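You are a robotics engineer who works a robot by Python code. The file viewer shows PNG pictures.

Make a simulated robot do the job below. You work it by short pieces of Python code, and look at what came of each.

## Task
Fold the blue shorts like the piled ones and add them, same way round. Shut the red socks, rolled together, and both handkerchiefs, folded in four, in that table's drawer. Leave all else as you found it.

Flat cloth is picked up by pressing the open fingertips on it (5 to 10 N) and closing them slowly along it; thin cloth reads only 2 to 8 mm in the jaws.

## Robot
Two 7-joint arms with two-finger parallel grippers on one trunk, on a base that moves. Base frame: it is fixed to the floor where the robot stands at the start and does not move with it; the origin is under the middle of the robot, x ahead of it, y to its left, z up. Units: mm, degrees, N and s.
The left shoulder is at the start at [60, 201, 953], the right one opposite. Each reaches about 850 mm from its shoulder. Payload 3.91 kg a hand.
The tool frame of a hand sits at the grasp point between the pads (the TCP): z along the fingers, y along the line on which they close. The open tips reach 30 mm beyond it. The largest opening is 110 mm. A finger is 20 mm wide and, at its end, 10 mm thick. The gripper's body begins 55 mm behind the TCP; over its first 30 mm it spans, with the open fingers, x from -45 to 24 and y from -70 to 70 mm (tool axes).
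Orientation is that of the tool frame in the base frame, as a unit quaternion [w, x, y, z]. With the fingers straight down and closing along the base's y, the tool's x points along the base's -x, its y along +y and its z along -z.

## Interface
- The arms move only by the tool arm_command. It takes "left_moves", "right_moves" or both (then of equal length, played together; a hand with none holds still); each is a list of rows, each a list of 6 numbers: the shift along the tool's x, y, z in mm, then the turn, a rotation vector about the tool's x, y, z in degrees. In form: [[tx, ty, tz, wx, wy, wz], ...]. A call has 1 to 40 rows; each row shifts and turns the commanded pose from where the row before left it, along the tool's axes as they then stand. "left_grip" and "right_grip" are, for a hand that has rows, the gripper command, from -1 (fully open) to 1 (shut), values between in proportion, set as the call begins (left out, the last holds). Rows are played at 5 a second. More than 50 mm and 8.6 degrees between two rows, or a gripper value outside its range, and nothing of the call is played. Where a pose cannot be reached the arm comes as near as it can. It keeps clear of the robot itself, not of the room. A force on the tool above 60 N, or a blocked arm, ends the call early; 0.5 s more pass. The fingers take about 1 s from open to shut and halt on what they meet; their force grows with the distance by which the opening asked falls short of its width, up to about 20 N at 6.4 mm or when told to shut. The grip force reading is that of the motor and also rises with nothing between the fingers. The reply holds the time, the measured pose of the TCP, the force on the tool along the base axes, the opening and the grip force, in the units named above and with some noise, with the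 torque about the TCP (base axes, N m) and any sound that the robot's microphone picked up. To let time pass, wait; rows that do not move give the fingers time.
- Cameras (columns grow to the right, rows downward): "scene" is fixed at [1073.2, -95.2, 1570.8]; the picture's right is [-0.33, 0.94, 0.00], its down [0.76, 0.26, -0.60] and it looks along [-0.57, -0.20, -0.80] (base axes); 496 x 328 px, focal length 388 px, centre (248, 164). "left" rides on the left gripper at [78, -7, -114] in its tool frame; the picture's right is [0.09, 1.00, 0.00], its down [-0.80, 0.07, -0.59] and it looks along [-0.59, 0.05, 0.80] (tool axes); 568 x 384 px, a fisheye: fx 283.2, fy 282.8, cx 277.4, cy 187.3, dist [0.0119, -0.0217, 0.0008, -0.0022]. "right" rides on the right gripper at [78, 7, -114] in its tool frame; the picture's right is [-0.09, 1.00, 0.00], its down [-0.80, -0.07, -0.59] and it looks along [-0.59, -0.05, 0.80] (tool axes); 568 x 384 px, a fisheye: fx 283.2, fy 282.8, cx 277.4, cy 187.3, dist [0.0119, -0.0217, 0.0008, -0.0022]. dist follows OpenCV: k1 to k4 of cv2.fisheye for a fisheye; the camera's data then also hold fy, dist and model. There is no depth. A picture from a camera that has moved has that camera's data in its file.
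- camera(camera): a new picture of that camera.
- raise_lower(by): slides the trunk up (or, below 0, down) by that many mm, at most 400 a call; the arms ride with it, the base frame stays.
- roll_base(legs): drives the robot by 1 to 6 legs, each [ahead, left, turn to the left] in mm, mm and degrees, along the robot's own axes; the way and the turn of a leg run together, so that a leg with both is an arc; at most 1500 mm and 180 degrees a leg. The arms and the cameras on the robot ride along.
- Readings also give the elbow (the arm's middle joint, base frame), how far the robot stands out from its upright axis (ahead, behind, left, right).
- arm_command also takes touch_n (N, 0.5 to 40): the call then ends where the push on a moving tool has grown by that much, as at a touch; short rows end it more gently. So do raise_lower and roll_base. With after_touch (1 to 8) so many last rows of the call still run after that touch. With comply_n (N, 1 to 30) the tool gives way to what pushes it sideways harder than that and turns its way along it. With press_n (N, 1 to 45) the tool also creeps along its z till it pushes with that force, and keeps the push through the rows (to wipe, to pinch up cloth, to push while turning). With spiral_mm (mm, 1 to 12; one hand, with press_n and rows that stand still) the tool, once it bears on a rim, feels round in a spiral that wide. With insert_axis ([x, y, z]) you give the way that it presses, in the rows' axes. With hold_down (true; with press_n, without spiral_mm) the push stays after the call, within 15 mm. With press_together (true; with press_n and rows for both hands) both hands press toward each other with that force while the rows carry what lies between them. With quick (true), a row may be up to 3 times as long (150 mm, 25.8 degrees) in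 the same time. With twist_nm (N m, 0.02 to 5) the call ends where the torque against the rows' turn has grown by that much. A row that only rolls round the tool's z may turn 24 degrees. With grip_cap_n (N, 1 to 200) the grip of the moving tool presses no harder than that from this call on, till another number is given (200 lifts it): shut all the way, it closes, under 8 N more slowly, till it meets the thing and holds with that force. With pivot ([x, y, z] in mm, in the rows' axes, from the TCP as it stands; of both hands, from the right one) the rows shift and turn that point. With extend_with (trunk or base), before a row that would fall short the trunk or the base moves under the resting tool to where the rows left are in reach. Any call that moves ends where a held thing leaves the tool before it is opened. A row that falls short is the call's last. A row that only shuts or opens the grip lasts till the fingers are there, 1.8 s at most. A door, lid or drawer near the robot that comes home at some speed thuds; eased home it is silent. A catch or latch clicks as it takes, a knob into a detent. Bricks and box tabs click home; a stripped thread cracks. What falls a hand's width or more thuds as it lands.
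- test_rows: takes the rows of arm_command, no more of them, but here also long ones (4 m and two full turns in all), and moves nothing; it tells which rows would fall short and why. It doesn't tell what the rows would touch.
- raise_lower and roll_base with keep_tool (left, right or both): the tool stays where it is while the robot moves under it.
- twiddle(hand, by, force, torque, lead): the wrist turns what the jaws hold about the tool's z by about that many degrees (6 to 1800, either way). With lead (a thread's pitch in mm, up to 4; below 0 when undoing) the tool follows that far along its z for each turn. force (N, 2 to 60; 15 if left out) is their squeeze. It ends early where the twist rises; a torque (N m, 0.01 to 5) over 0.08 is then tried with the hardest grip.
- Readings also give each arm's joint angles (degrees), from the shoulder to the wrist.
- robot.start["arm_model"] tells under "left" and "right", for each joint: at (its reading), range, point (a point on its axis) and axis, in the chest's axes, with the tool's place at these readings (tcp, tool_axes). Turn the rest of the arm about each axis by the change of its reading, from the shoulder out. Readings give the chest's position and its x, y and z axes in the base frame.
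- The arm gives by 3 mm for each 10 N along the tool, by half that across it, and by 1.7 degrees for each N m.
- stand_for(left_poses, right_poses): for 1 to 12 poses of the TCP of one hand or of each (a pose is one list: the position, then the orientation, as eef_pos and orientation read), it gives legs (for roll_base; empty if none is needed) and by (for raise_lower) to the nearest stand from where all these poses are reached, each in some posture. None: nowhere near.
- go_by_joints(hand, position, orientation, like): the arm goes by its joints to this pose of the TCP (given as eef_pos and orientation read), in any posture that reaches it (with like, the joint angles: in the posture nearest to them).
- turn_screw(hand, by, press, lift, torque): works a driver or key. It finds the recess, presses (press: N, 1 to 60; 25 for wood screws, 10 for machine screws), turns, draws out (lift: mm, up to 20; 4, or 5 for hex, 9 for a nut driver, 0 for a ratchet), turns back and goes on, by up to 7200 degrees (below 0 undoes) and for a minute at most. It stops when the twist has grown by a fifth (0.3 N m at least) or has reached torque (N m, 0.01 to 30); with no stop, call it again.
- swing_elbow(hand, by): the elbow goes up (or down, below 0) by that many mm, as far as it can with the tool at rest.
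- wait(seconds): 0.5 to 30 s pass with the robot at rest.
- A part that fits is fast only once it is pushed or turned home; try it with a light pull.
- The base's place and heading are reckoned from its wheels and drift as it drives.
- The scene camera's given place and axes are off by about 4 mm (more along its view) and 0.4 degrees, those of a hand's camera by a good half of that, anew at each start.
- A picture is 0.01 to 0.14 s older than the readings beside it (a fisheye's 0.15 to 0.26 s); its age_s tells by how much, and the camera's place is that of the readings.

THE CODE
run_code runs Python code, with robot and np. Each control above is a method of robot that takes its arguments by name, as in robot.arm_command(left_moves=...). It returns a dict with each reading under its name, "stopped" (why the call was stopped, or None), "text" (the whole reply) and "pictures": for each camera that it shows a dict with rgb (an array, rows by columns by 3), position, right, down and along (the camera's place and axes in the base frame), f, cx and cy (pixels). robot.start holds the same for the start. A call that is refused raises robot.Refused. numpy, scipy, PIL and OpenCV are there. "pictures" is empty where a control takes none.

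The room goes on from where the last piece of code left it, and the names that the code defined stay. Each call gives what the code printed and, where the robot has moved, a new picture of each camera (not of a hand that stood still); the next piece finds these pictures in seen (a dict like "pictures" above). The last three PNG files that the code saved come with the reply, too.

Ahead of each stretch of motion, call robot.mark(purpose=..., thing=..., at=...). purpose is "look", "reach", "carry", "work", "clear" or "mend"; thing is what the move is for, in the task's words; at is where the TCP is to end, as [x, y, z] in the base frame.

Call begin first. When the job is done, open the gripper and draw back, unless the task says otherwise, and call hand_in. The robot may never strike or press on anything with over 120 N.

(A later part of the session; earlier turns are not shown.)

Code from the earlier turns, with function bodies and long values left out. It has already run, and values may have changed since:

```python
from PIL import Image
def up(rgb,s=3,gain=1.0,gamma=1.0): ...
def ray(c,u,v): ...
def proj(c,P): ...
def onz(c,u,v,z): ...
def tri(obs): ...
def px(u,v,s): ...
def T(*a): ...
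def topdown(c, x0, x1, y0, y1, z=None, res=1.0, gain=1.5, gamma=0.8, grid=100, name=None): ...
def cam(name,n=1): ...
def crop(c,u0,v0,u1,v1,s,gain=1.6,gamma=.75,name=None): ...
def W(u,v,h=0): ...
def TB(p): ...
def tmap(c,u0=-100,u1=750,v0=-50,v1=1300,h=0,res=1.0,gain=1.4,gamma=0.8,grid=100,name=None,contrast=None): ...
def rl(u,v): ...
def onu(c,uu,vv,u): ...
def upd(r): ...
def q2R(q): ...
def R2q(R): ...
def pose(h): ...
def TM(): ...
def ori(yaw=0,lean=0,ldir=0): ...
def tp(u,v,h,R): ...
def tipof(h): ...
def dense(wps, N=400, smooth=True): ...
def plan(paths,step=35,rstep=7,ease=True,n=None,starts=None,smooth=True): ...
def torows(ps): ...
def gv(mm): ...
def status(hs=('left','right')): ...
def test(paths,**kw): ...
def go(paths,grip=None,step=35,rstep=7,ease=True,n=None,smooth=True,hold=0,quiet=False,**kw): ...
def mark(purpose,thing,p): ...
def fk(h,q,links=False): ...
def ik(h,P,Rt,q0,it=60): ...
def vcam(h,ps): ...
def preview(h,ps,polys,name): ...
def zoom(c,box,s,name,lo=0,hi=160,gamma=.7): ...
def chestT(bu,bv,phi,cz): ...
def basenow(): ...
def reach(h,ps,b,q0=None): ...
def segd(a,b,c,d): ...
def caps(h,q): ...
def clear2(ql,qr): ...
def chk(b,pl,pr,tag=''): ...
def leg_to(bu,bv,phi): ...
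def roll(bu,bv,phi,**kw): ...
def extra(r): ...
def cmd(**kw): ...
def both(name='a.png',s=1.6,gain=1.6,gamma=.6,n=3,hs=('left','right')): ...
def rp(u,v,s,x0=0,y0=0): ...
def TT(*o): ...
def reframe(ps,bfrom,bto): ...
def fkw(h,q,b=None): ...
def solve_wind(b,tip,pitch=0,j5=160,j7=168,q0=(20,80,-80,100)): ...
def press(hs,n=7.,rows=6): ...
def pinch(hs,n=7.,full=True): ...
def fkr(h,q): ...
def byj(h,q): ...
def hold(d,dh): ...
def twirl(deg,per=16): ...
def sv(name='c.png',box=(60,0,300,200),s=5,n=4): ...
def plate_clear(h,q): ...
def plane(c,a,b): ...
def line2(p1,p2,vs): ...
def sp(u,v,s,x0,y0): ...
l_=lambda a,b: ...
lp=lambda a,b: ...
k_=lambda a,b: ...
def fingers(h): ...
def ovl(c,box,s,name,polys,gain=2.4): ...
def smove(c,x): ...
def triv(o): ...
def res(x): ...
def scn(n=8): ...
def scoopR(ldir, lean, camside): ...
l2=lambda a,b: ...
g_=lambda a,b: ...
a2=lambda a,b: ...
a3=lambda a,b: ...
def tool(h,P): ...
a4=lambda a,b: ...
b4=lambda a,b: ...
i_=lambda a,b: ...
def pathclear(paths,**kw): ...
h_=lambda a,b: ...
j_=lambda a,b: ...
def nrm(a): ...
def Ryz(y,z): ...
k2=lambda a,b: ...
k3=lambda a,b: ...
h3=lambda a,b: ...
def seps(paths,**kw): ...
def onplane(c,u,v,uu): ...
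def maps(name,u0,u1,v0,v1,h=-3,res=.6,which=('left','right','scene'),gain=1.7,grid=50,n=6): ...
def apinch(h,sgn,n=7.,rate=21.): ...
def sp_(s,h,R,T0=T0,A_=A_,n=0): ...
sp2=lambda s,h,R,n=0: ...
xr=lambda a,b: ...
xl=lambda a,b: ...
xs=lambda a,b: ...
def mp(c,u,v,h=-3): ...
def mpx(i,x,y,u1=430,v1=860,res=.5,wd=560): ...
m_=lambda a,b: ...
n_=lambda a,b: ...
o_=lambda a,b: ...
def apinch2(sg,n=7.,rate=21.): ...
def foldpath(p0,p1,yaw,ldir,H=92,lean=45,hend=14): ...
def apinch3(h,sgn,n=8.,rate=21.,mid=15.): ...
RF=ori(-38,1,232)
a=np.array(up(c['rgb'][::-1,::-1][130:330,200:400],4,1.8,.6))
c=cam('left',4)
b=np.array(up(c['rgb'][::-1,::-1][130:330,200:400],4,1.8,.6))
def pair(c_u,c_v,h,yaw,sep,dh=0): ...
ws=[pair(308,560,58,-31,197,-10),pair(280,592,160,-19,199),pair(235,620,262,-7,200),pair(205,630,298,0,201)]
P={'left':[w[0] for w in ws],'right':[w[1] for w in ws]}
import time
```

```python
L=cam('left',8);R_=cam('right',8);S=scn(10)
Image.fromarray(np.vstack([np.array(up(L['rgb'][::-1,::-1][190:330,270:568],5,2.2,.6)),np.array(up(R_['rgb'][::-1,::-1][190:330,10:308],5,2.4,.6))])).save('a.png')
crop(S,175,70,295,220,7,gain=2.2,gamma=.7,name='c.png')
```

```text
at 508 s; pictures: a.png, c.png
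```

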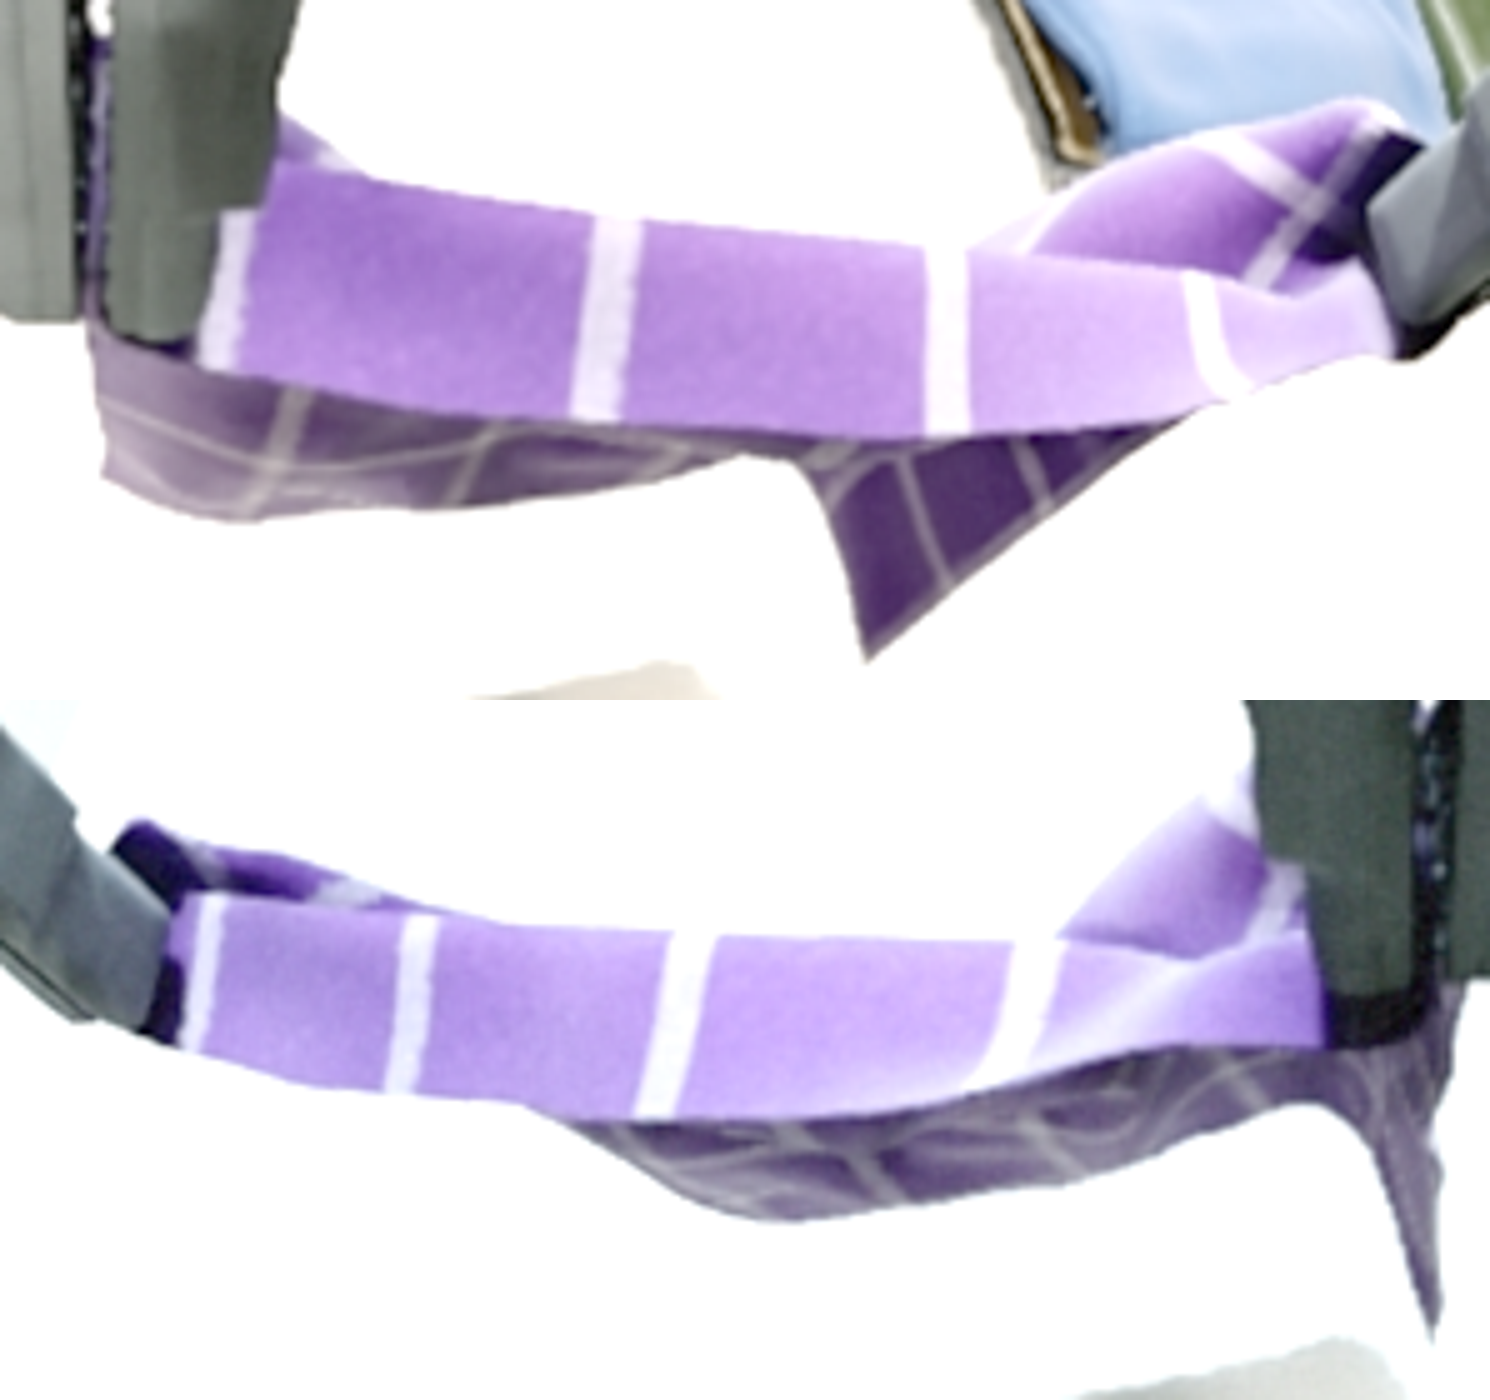

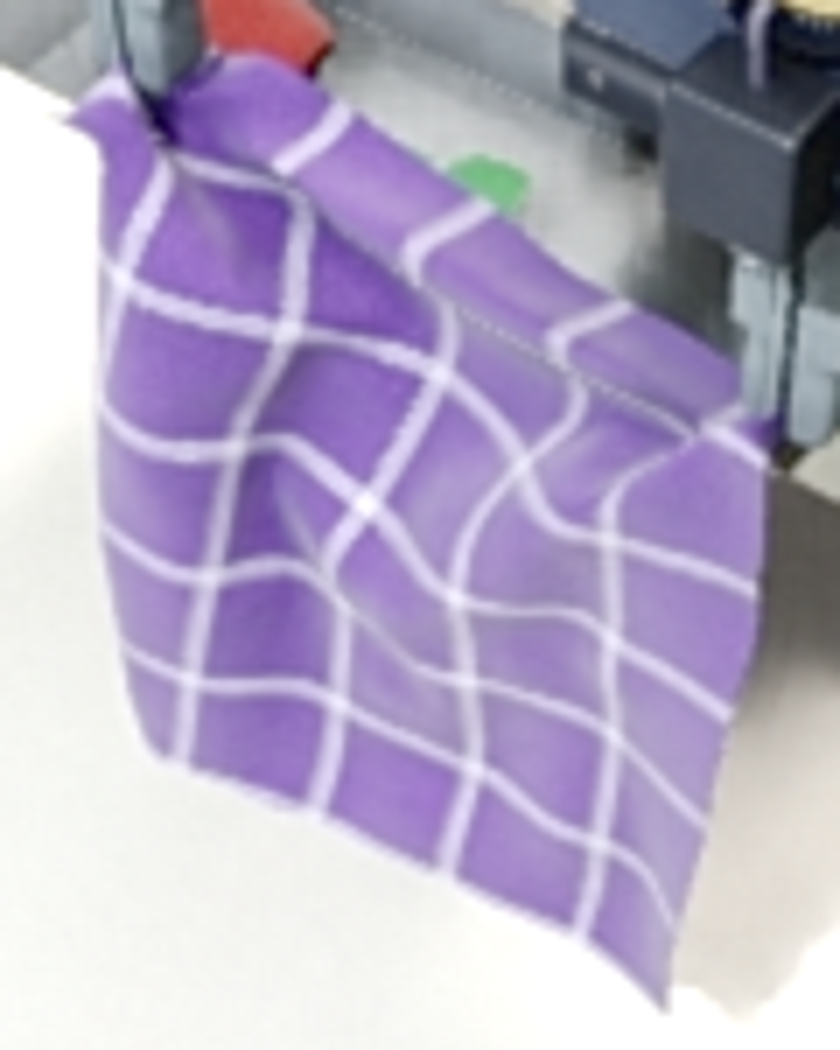

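```python
l=lambda x,y:(L,*rp(x,y,5,270,190));r_=lambda x,y:(R_,*rp(x,y-700,5,10,190))
for a,b in [((217,367),(190,1048)),((597,420),(400,1092)),((948,436),(655,1117)),((1232,400),(985,1085)),((1390,358),(1325,1045))]: TT(l(*a),r_(*b))
print('wing');TT(l(867,662),r_(1432,1345))
print('left hem');TT(l(103,475),(S,*sp(665,1012,7,175,70)))
TT(l(240,520),(S,*sp(582,938,7,175,70)))
```

```text
[195.6 717.1 285.7] [2.4, 2.4]
[191.6 670.3 283. ] [2.2, 2.2]
[187.2 623.3 287.5] [2.1, 2.1]
[187.4 577.  295. ] [2.4, 2.4]
[190.5 538.1 295.9] [1.6, 1.6]
wing
[198.8 521.7  79.2] [2.3, 2.3]
left hem
[250.  735.1  70.1] [0.1, 0.1]
[241.4 697.7  64.2] [0.7, 0.7]
at 508 s; pictures: none, as the robot has not moved
```

```python
ws=[pair(192,622,252,0,202),pair(192,630,224,0,203),pair(208,664,205,0,203),pair(245,690,190,0,203)]
ws2=[pair(320,694,172,0,203),pair(380,694,150,0,203),pair(425,694,130,0,203)]
P={'left':[w[0] for w in ws+ws2],'right':[w[1] for w in ws+ws2]}
r=test(P);c=pathclear(P)
if 'every row' in r['text'] and c>15:
    mark('work','purple handkerchief',P['left'][-1][0])
    go({k:v[:4] for k,v in P.items()},step=20)
    both('a.png',gain=2)
    sv('c.png',box=(130,80,370,320),s=4)
```

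```text
every row is in reach
clear min 32 end 33 {'left': array([ -6.,  57.,  -3.,  67., -20.,  60.,  24.]), 'right': array([-32.,  77., -46.,  49.,  28.,  70.,  -3.])}
  left tip [244.8 791.1 189.9] F [0.1, -0.1, -0.5] gap 2.1 grip 20.2 q [-18.  30.  -4. 109. -24.  48.  39.]
  right tip [244.8 588.4 190.3] F [0.0, -0.8, -0.4] gap 2.1 grip 20.6 q [-61.  54. -59. 100.  31.  54. -14.]
  t 511.1 base [254.5, -64.0, -24.0] chest z 1134.6
at 511 s; pictures: scene, right, left, a.png, c.png
```

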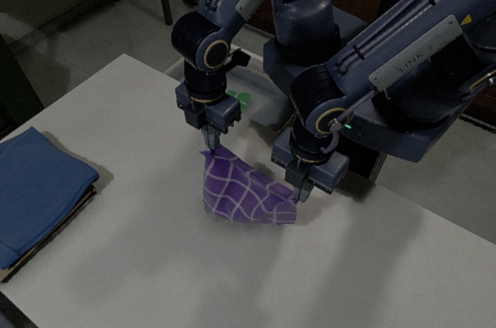

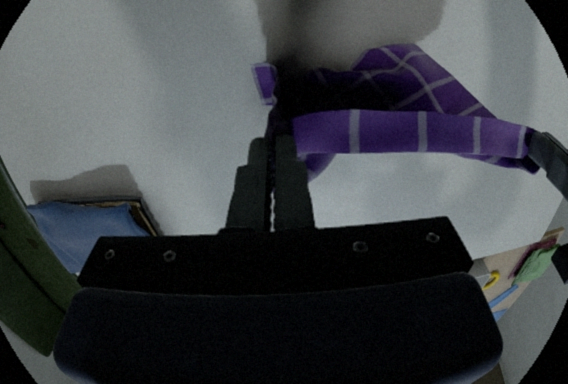

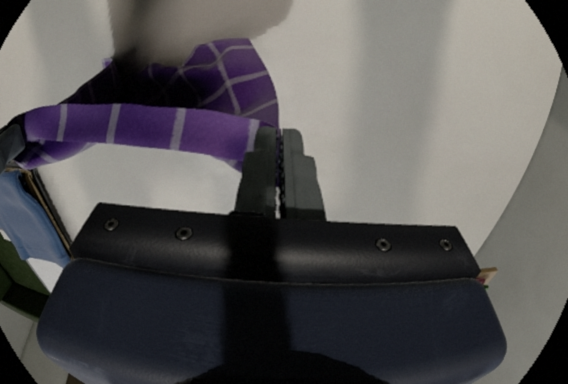

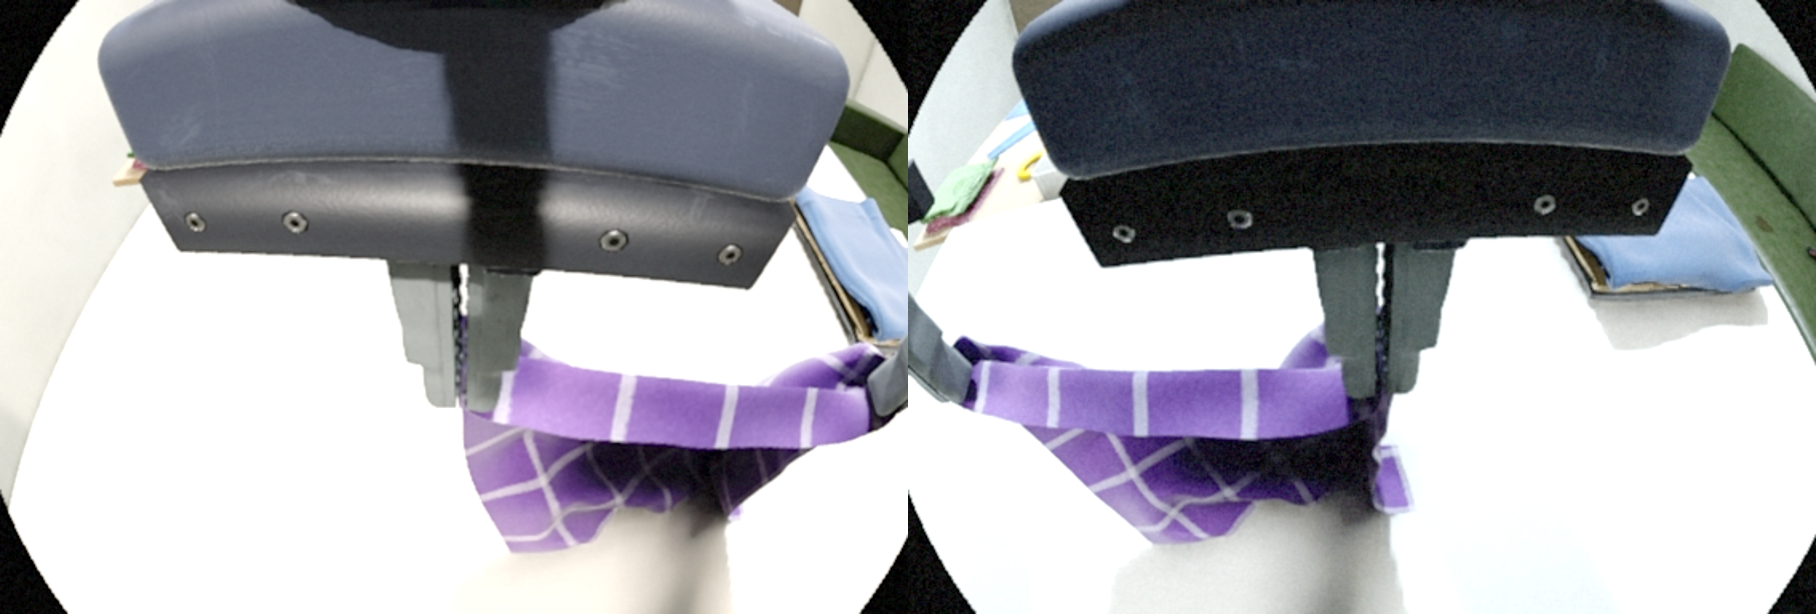

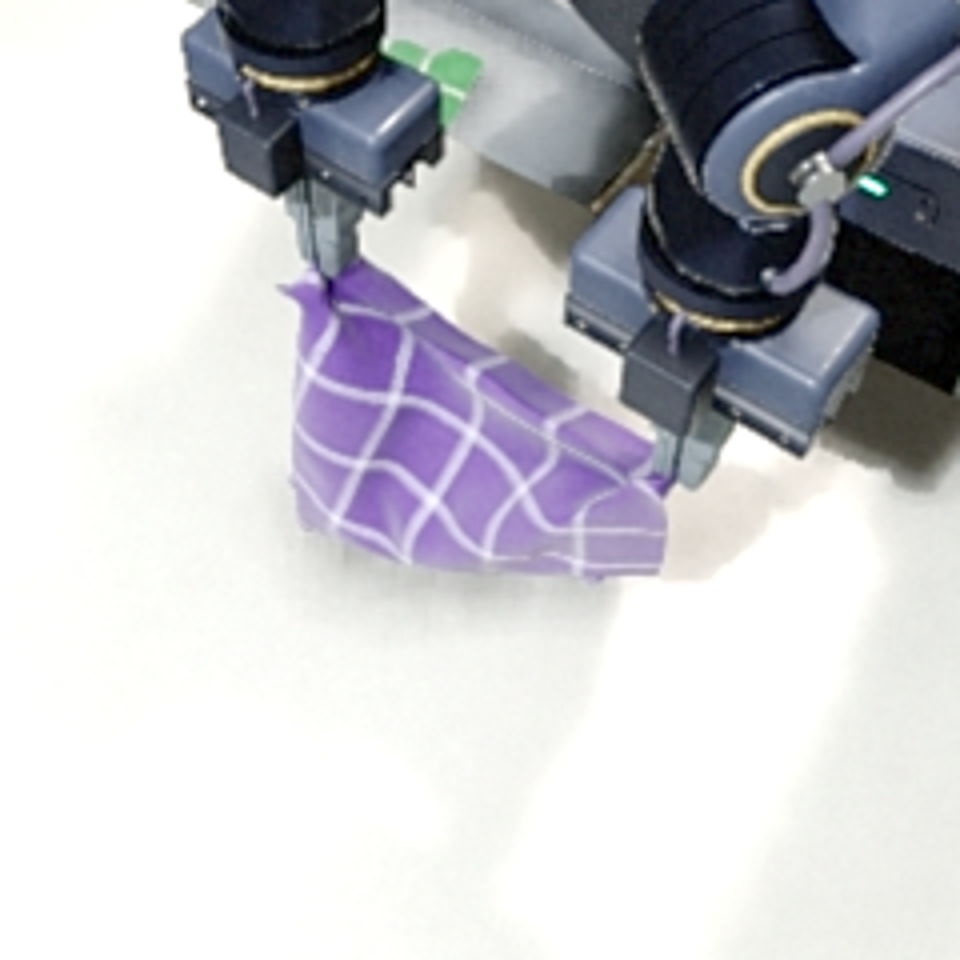

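```python
cs=maps('b.png',160,360,520,820,res=.4,grid=50,h=0,gain=3,which=('left','right'))
L=cs['left'];R_=cs['right']
Image.fromarray(np.vstack([np.array(up(L['rgb'][::-1,::-1][240:370,270:568],5,4,.5)),np.array(up(R_['rgb'][::-1,::-1][240:370,40:338],5,5,.5))])).save('a.png')
```

```text
at 511 s; pictures: b.png, a.png
```

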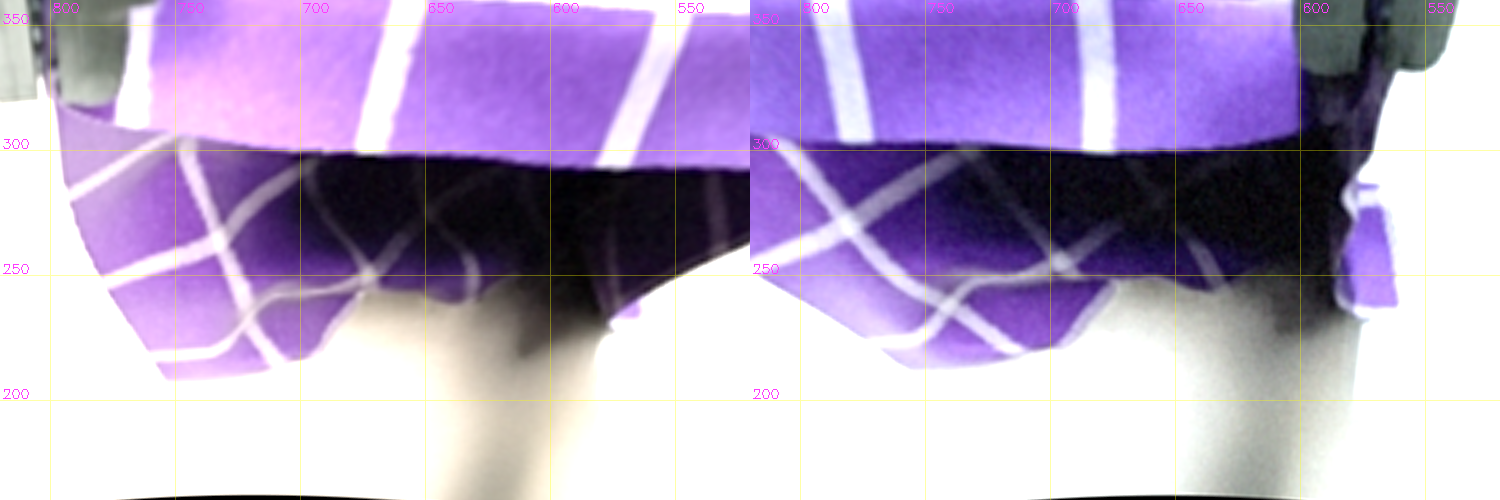

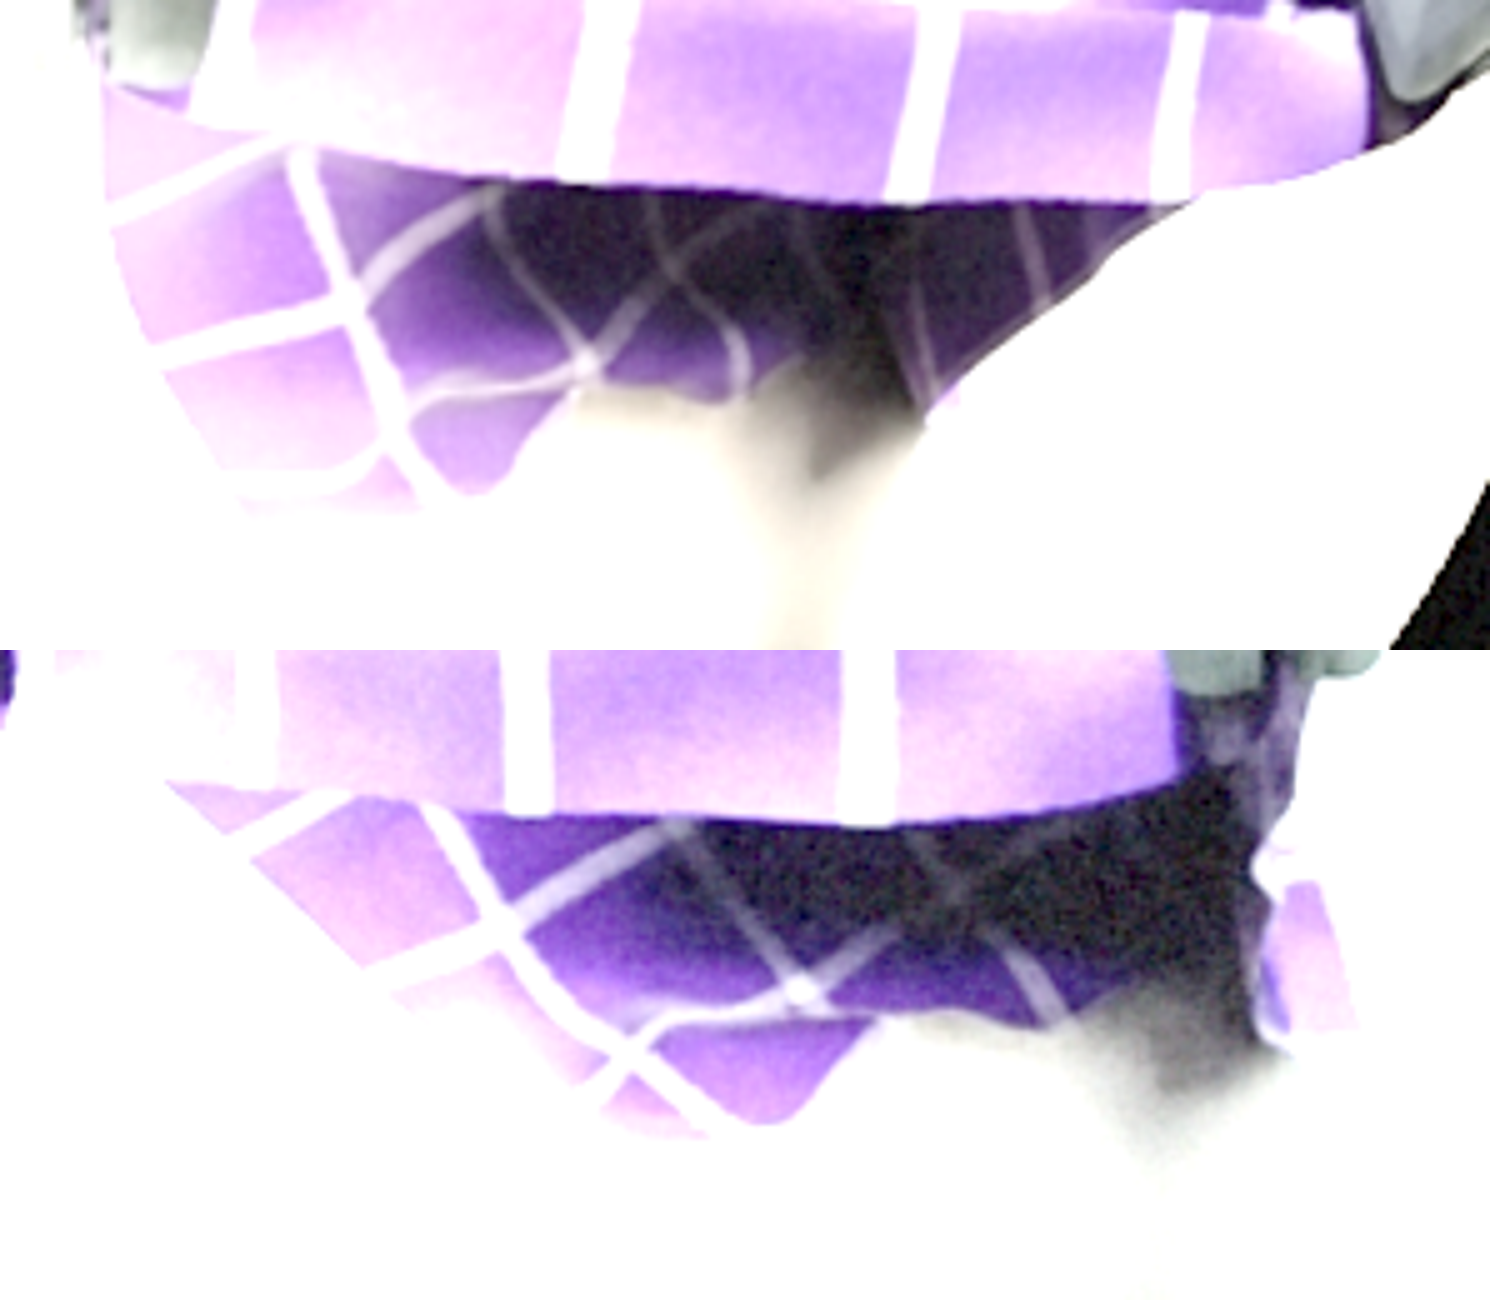

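```python
ws2=[pair(310,690,188,0,203),pair(370,690,165,0,203),pair(425,690,135,0,203)]
P={'left':[w[0] for w in ws2],'right':[w[1] for w in ws2]}
go(P,step=22)
both('a.png',gain=2)
cs=maps('b.png',220,500,500,860,res=.65,grid=50,h=-2,gain=2)
```

```text
left tip [425.4 791.5 134.4] F [-0.2, 0.1, -0.3] gap 2.1 grip 20.9 q [ -7.  56.  -2.  68. -22.  60.  25.]
  right tip [424.7 588.9 134.8] F [0.0, -0.4, -0.3] gap 2.1 grip 19.9 q [-35.  77. -52.  52.  33.  70.  -6.]
  t 513.6 base [254.4, -64.0, -24.0] chest z 1134.1
at 514 s; pictures: scene, right, left, a.png, b.png
```

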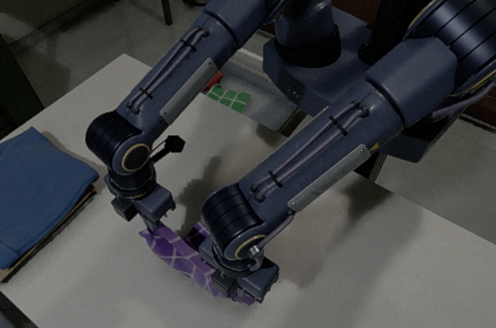

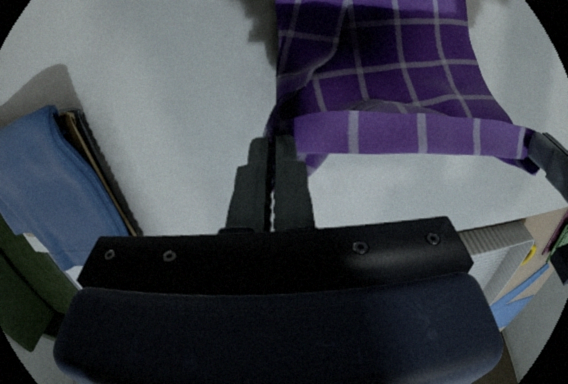

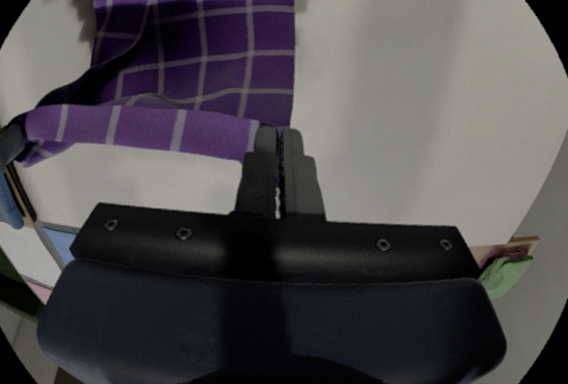

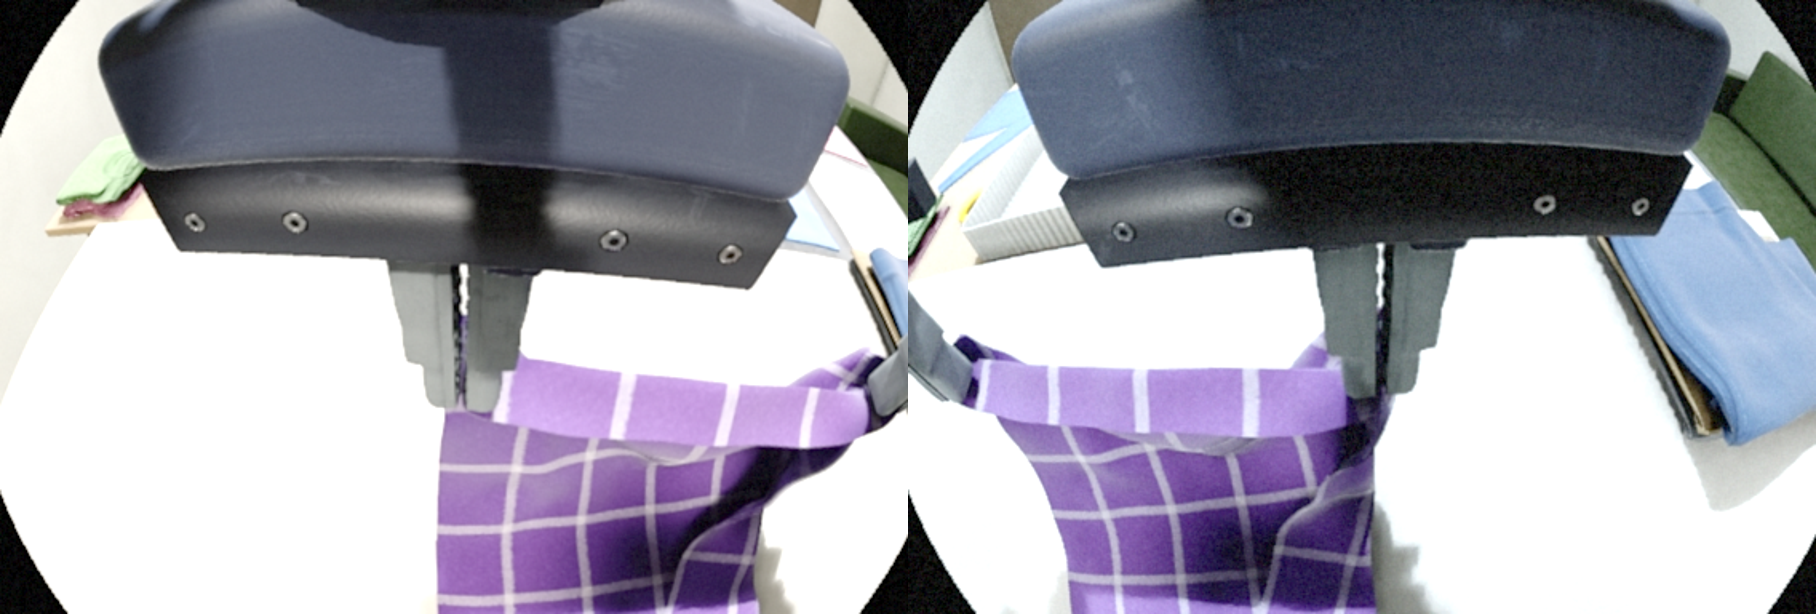

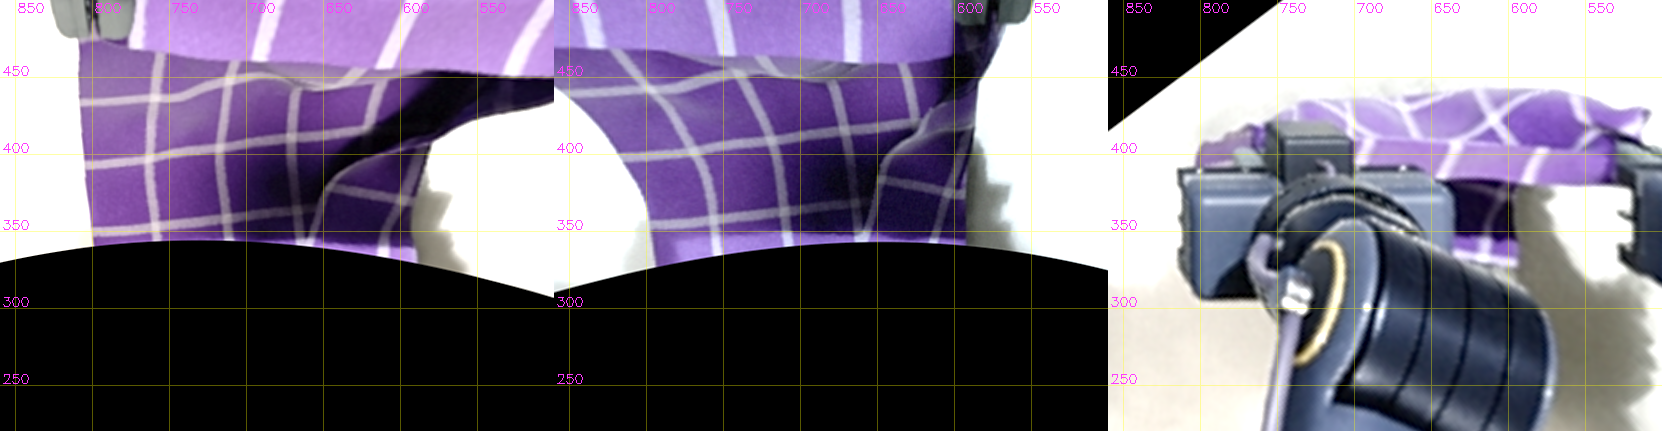

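```python
def pairt(cu,cv,hr,tilt,sep=203):
    t=np.radians(tilt);R=ori(0,tilt*.6,90)
    return tp(cu,cv+sep/2*np.cos(t),hr+sep*np.sin(t),R),tp(cu,cv-sep/2*np.cos(t),hr,R)
ws=[pairt(385,680,185,6),pairt(320,670,250,17),pairt(255,665,285,27)]
P={'left':[w[0] for w in ws],'right':[w[1] for w in ws]}
r=test(P);c=pathclear(P);seps(P)
if 'every row' in r['text'] and c>12:
    mark('mend','purple handkerchief',P['left'][-1][0])
    go(P,step=26)
    time.sleep(2.5)
    both('a.png',gain=2)
    sv('c.png',box=(130,40,370,280),s=4)
```

```text
every row is in reach
clear min 32 end 36 {'left': array([-44.,  30., -17.,  80., -22.,  91.,  40.]), 'right': array([-49.,  37., -50.,  93.,  26.,  67., -14.])}
sep [203, 203, 203, 203, 203, 203, 203, 203, 203, 203, 203]
  left tip [255.8 755.5 378.3] F [-0.1, -0.1, -0.4] gap 2.1 grip 20.3 q [-35.  29.  -3.  80. -27.  93.  44.]
  right tip [255.  573.8 285.3] F [0.7, -1.1, -0.8] gap 2.1 grip 19.7 q [-54.  40. -58.  93.  31.  69. -19.]
  t 517.4 base [254.5, -64.0, -24.0] chest z 1134.9
at 520 s; pictures: scene, right, left, a.png, c.png
```

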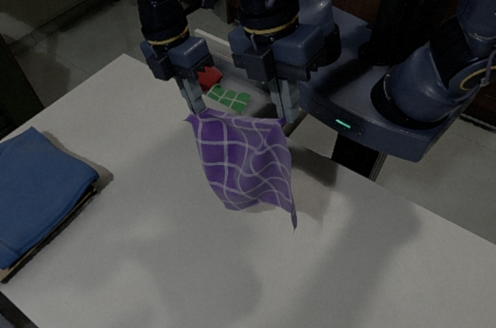

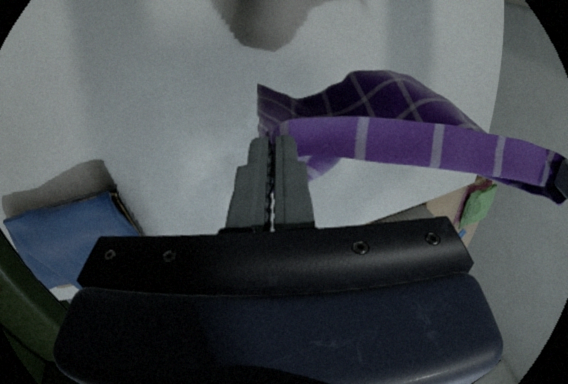

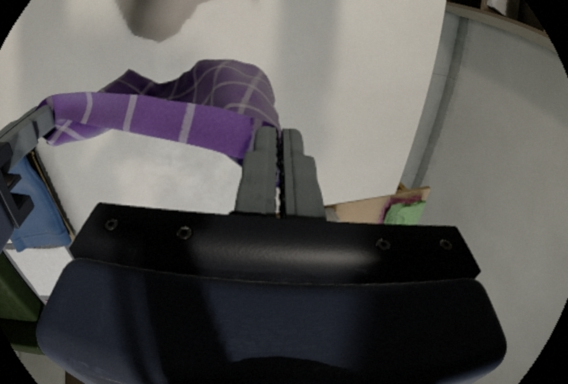

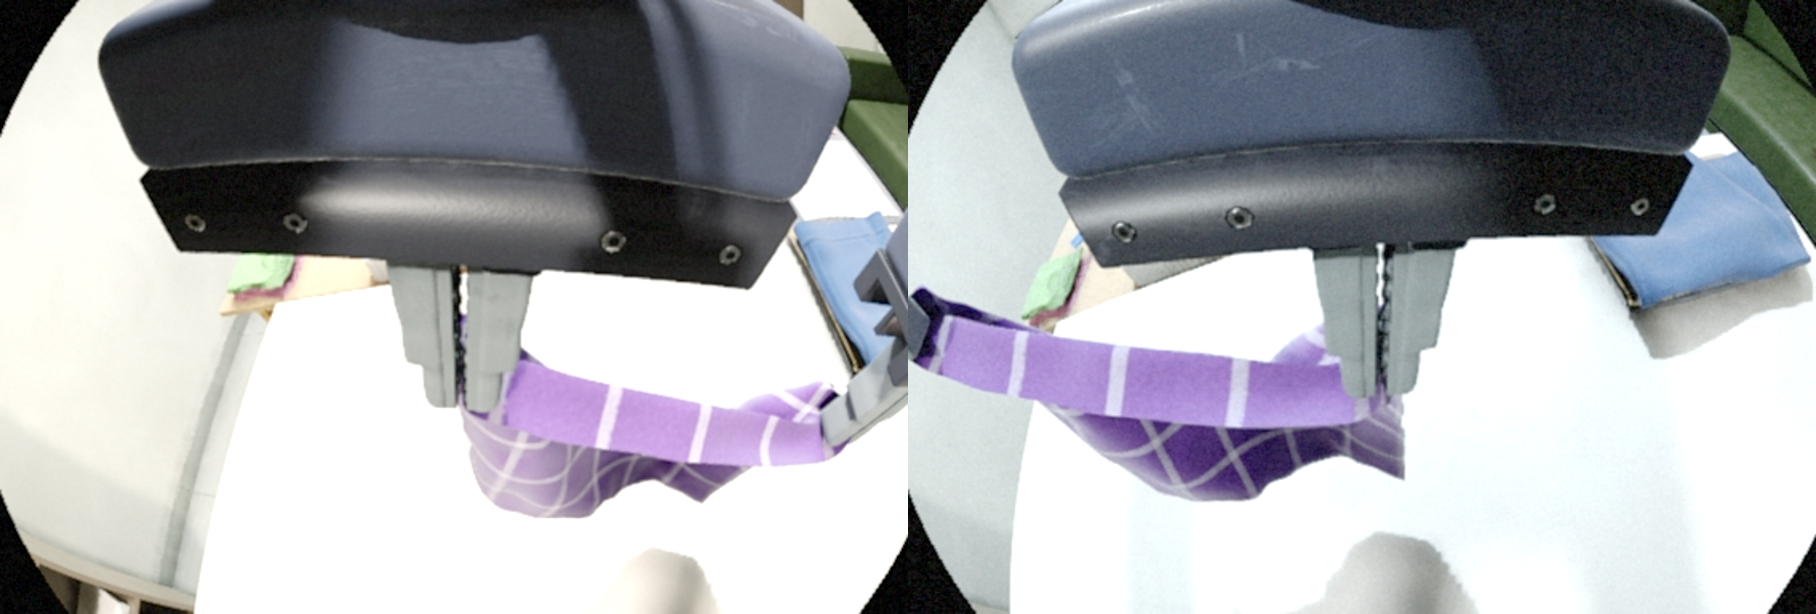

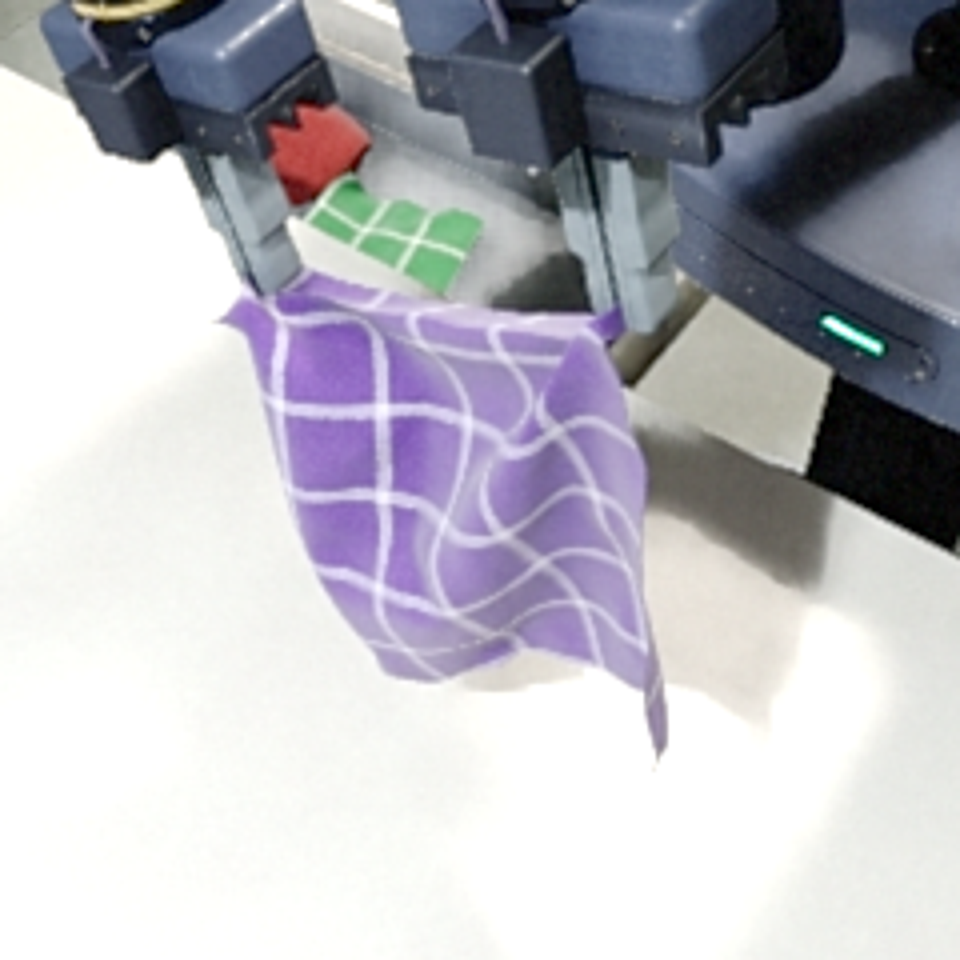

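```python
ws=[pairt(240,680,275,15),pairt(232,695,262,4)]
P={'left':[w[0] for w in ws],'right':[w[1] for w in ws]}
r=test(P);c=pathclear(P)
if 'every row' in r['text'] and c>12:
    go(P,step=22)
    time.sleep(2.5)
    both('a.png',gain=2)
    sv('c.png',box=(130,40,370,280),s=4)
```

```text
every row is in reach
clear min 33 end 33 {'left': array([-28.,  21., -10., 105., -20.,  64.,  37.]), 'right': array([-64.,  44., -59.,  98.,  22.,  63.,  -7.])}
  left tip [232.4 795.8 276.1] F [0.1, -0.4, -0.7] gap 2.1 grip 19.9 q [-24.  21.  -4. 105. -22.  64.  39.]
  right tip [232.5 594.2 261.8] F [0.3, -0.7, -0.5] gap 2.1 grip 19.6 q [-66.  45. -62.  99.  25.  63.  -9.]
  t 521.4 base [254.5, -64.0, -24.0] chest z 1134.9
at 522 s; pictures: scene, right, left, a.png, c.png
```

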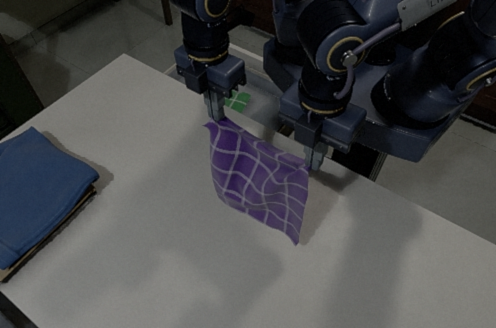

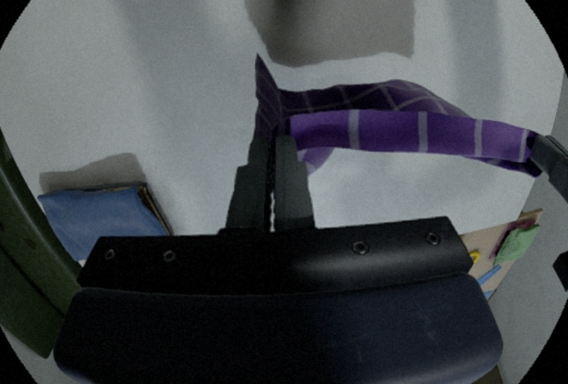

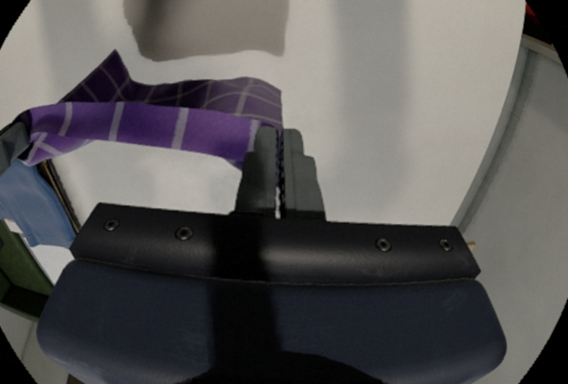

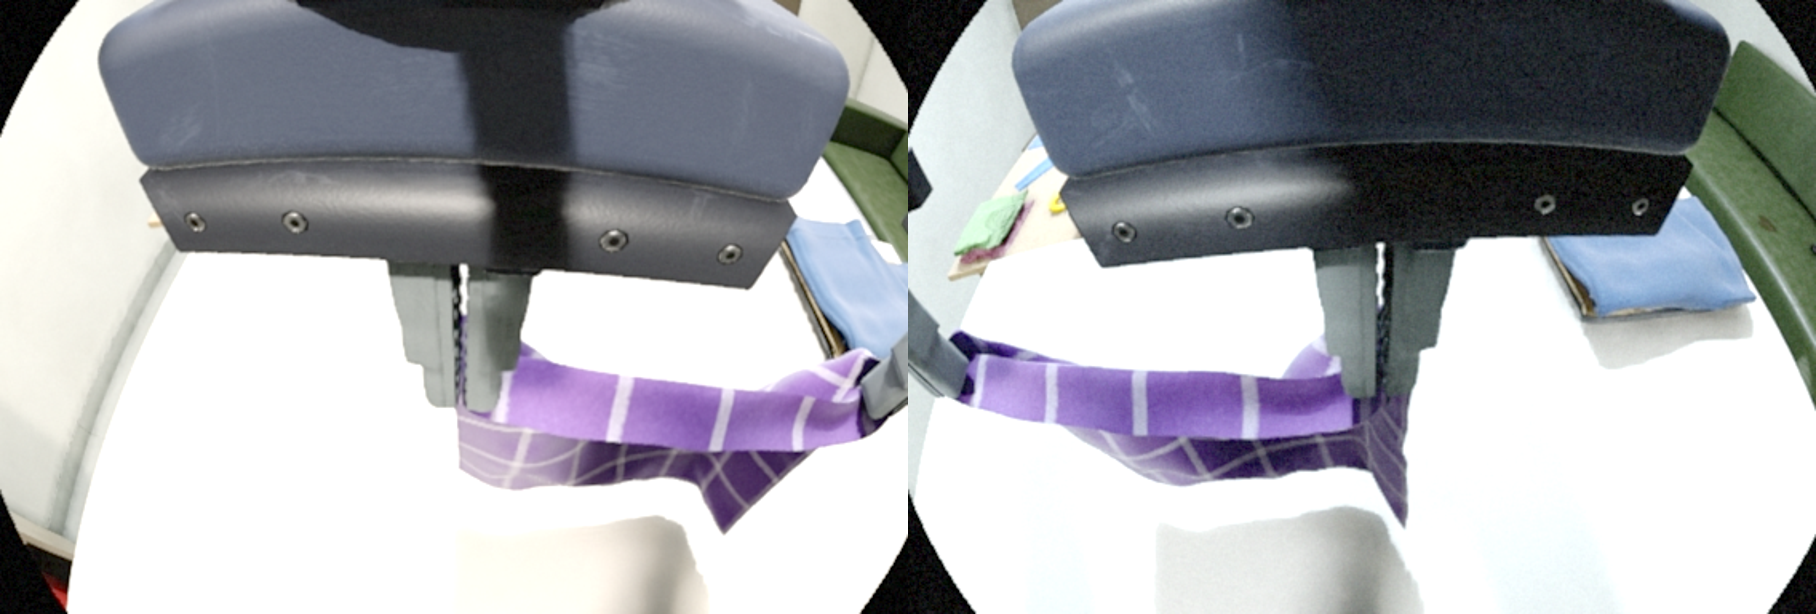

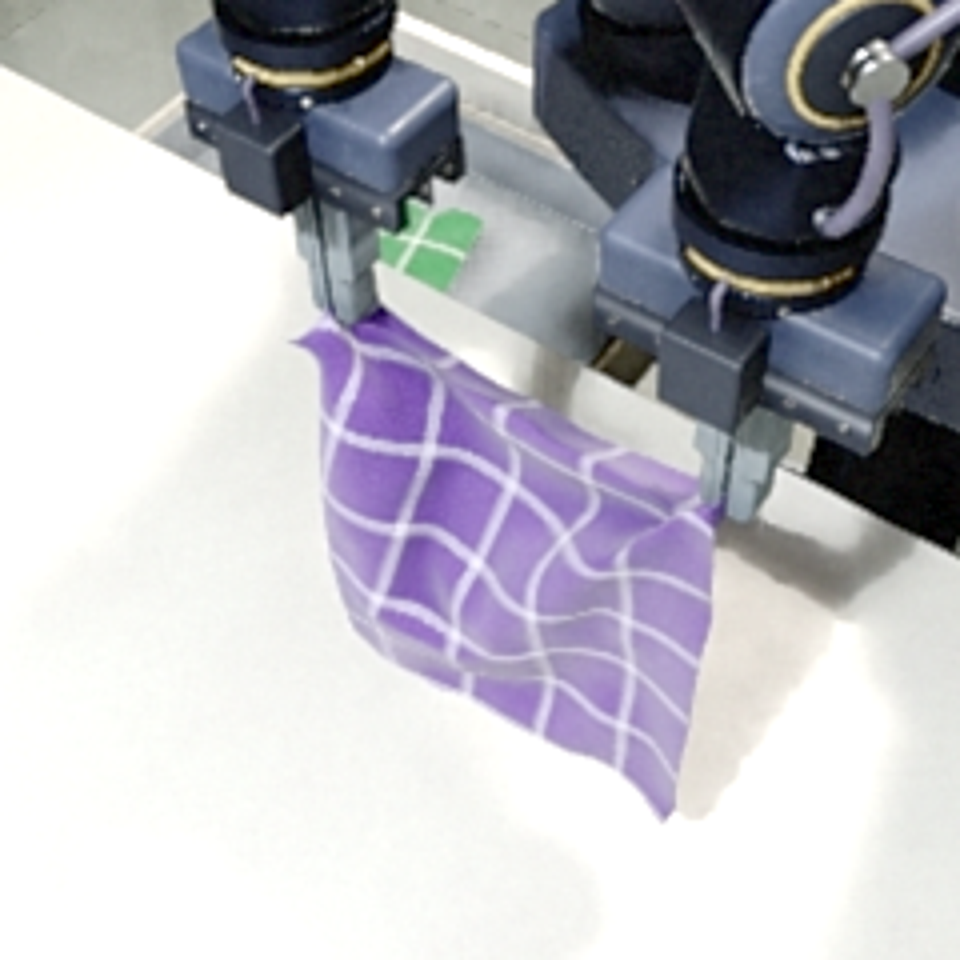

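```python
ws=[pairt(220,700,240,11),pairt(236,698,214,10),pairt(290,692,188,7)]
ws2=[pairt(350,686,162,3),pairt(405,682,140,0),pairt(436,680,130,0)]
P={'left':[w[0] for w in ws+ws2],'right':[w[1] for w in ws+ws2]}
r=test(P);c=pathclear(P)
if 'every row' in r['text'] and c>12:
    mark('work','purple handkerchief',P['left'][-1][0])
    go({k:v[:3] for k,v in P.items()},step=20)
    both('a.png',gain=2.4)
    cs=maps('b.png',190,420,500,860,res=.5,grid=50,h=0,gain=2.6,which=('left','right'))
```

```text
every row is in reach
clear min 32 end 33 {'left': array([ -8.,  60.,  -4.,  62., -19.,  62.,  23.]), 'right': array([-30.,  78., -46.,  45.,  27.,  71.,  -4.])}
  left tip [289.6 793.2 212.5] F [-0.3, -0.1, -0.2] gap 2.1 grip 20.1 q [-20.  34.  -6.  98. -24.  57.  37.]
  right tip [289.7 591.2 188. ] F [0.1, -0.8, -0.3] gap 2.1 grip 20.2 q [-52.  56. -54.  91.  32.  58. -14.]
  t 524.1 base [254.4, -64.0, -24.0] chest z 1134.7
at 525 s; pictures: scene, right, left, a.png, b.png
```

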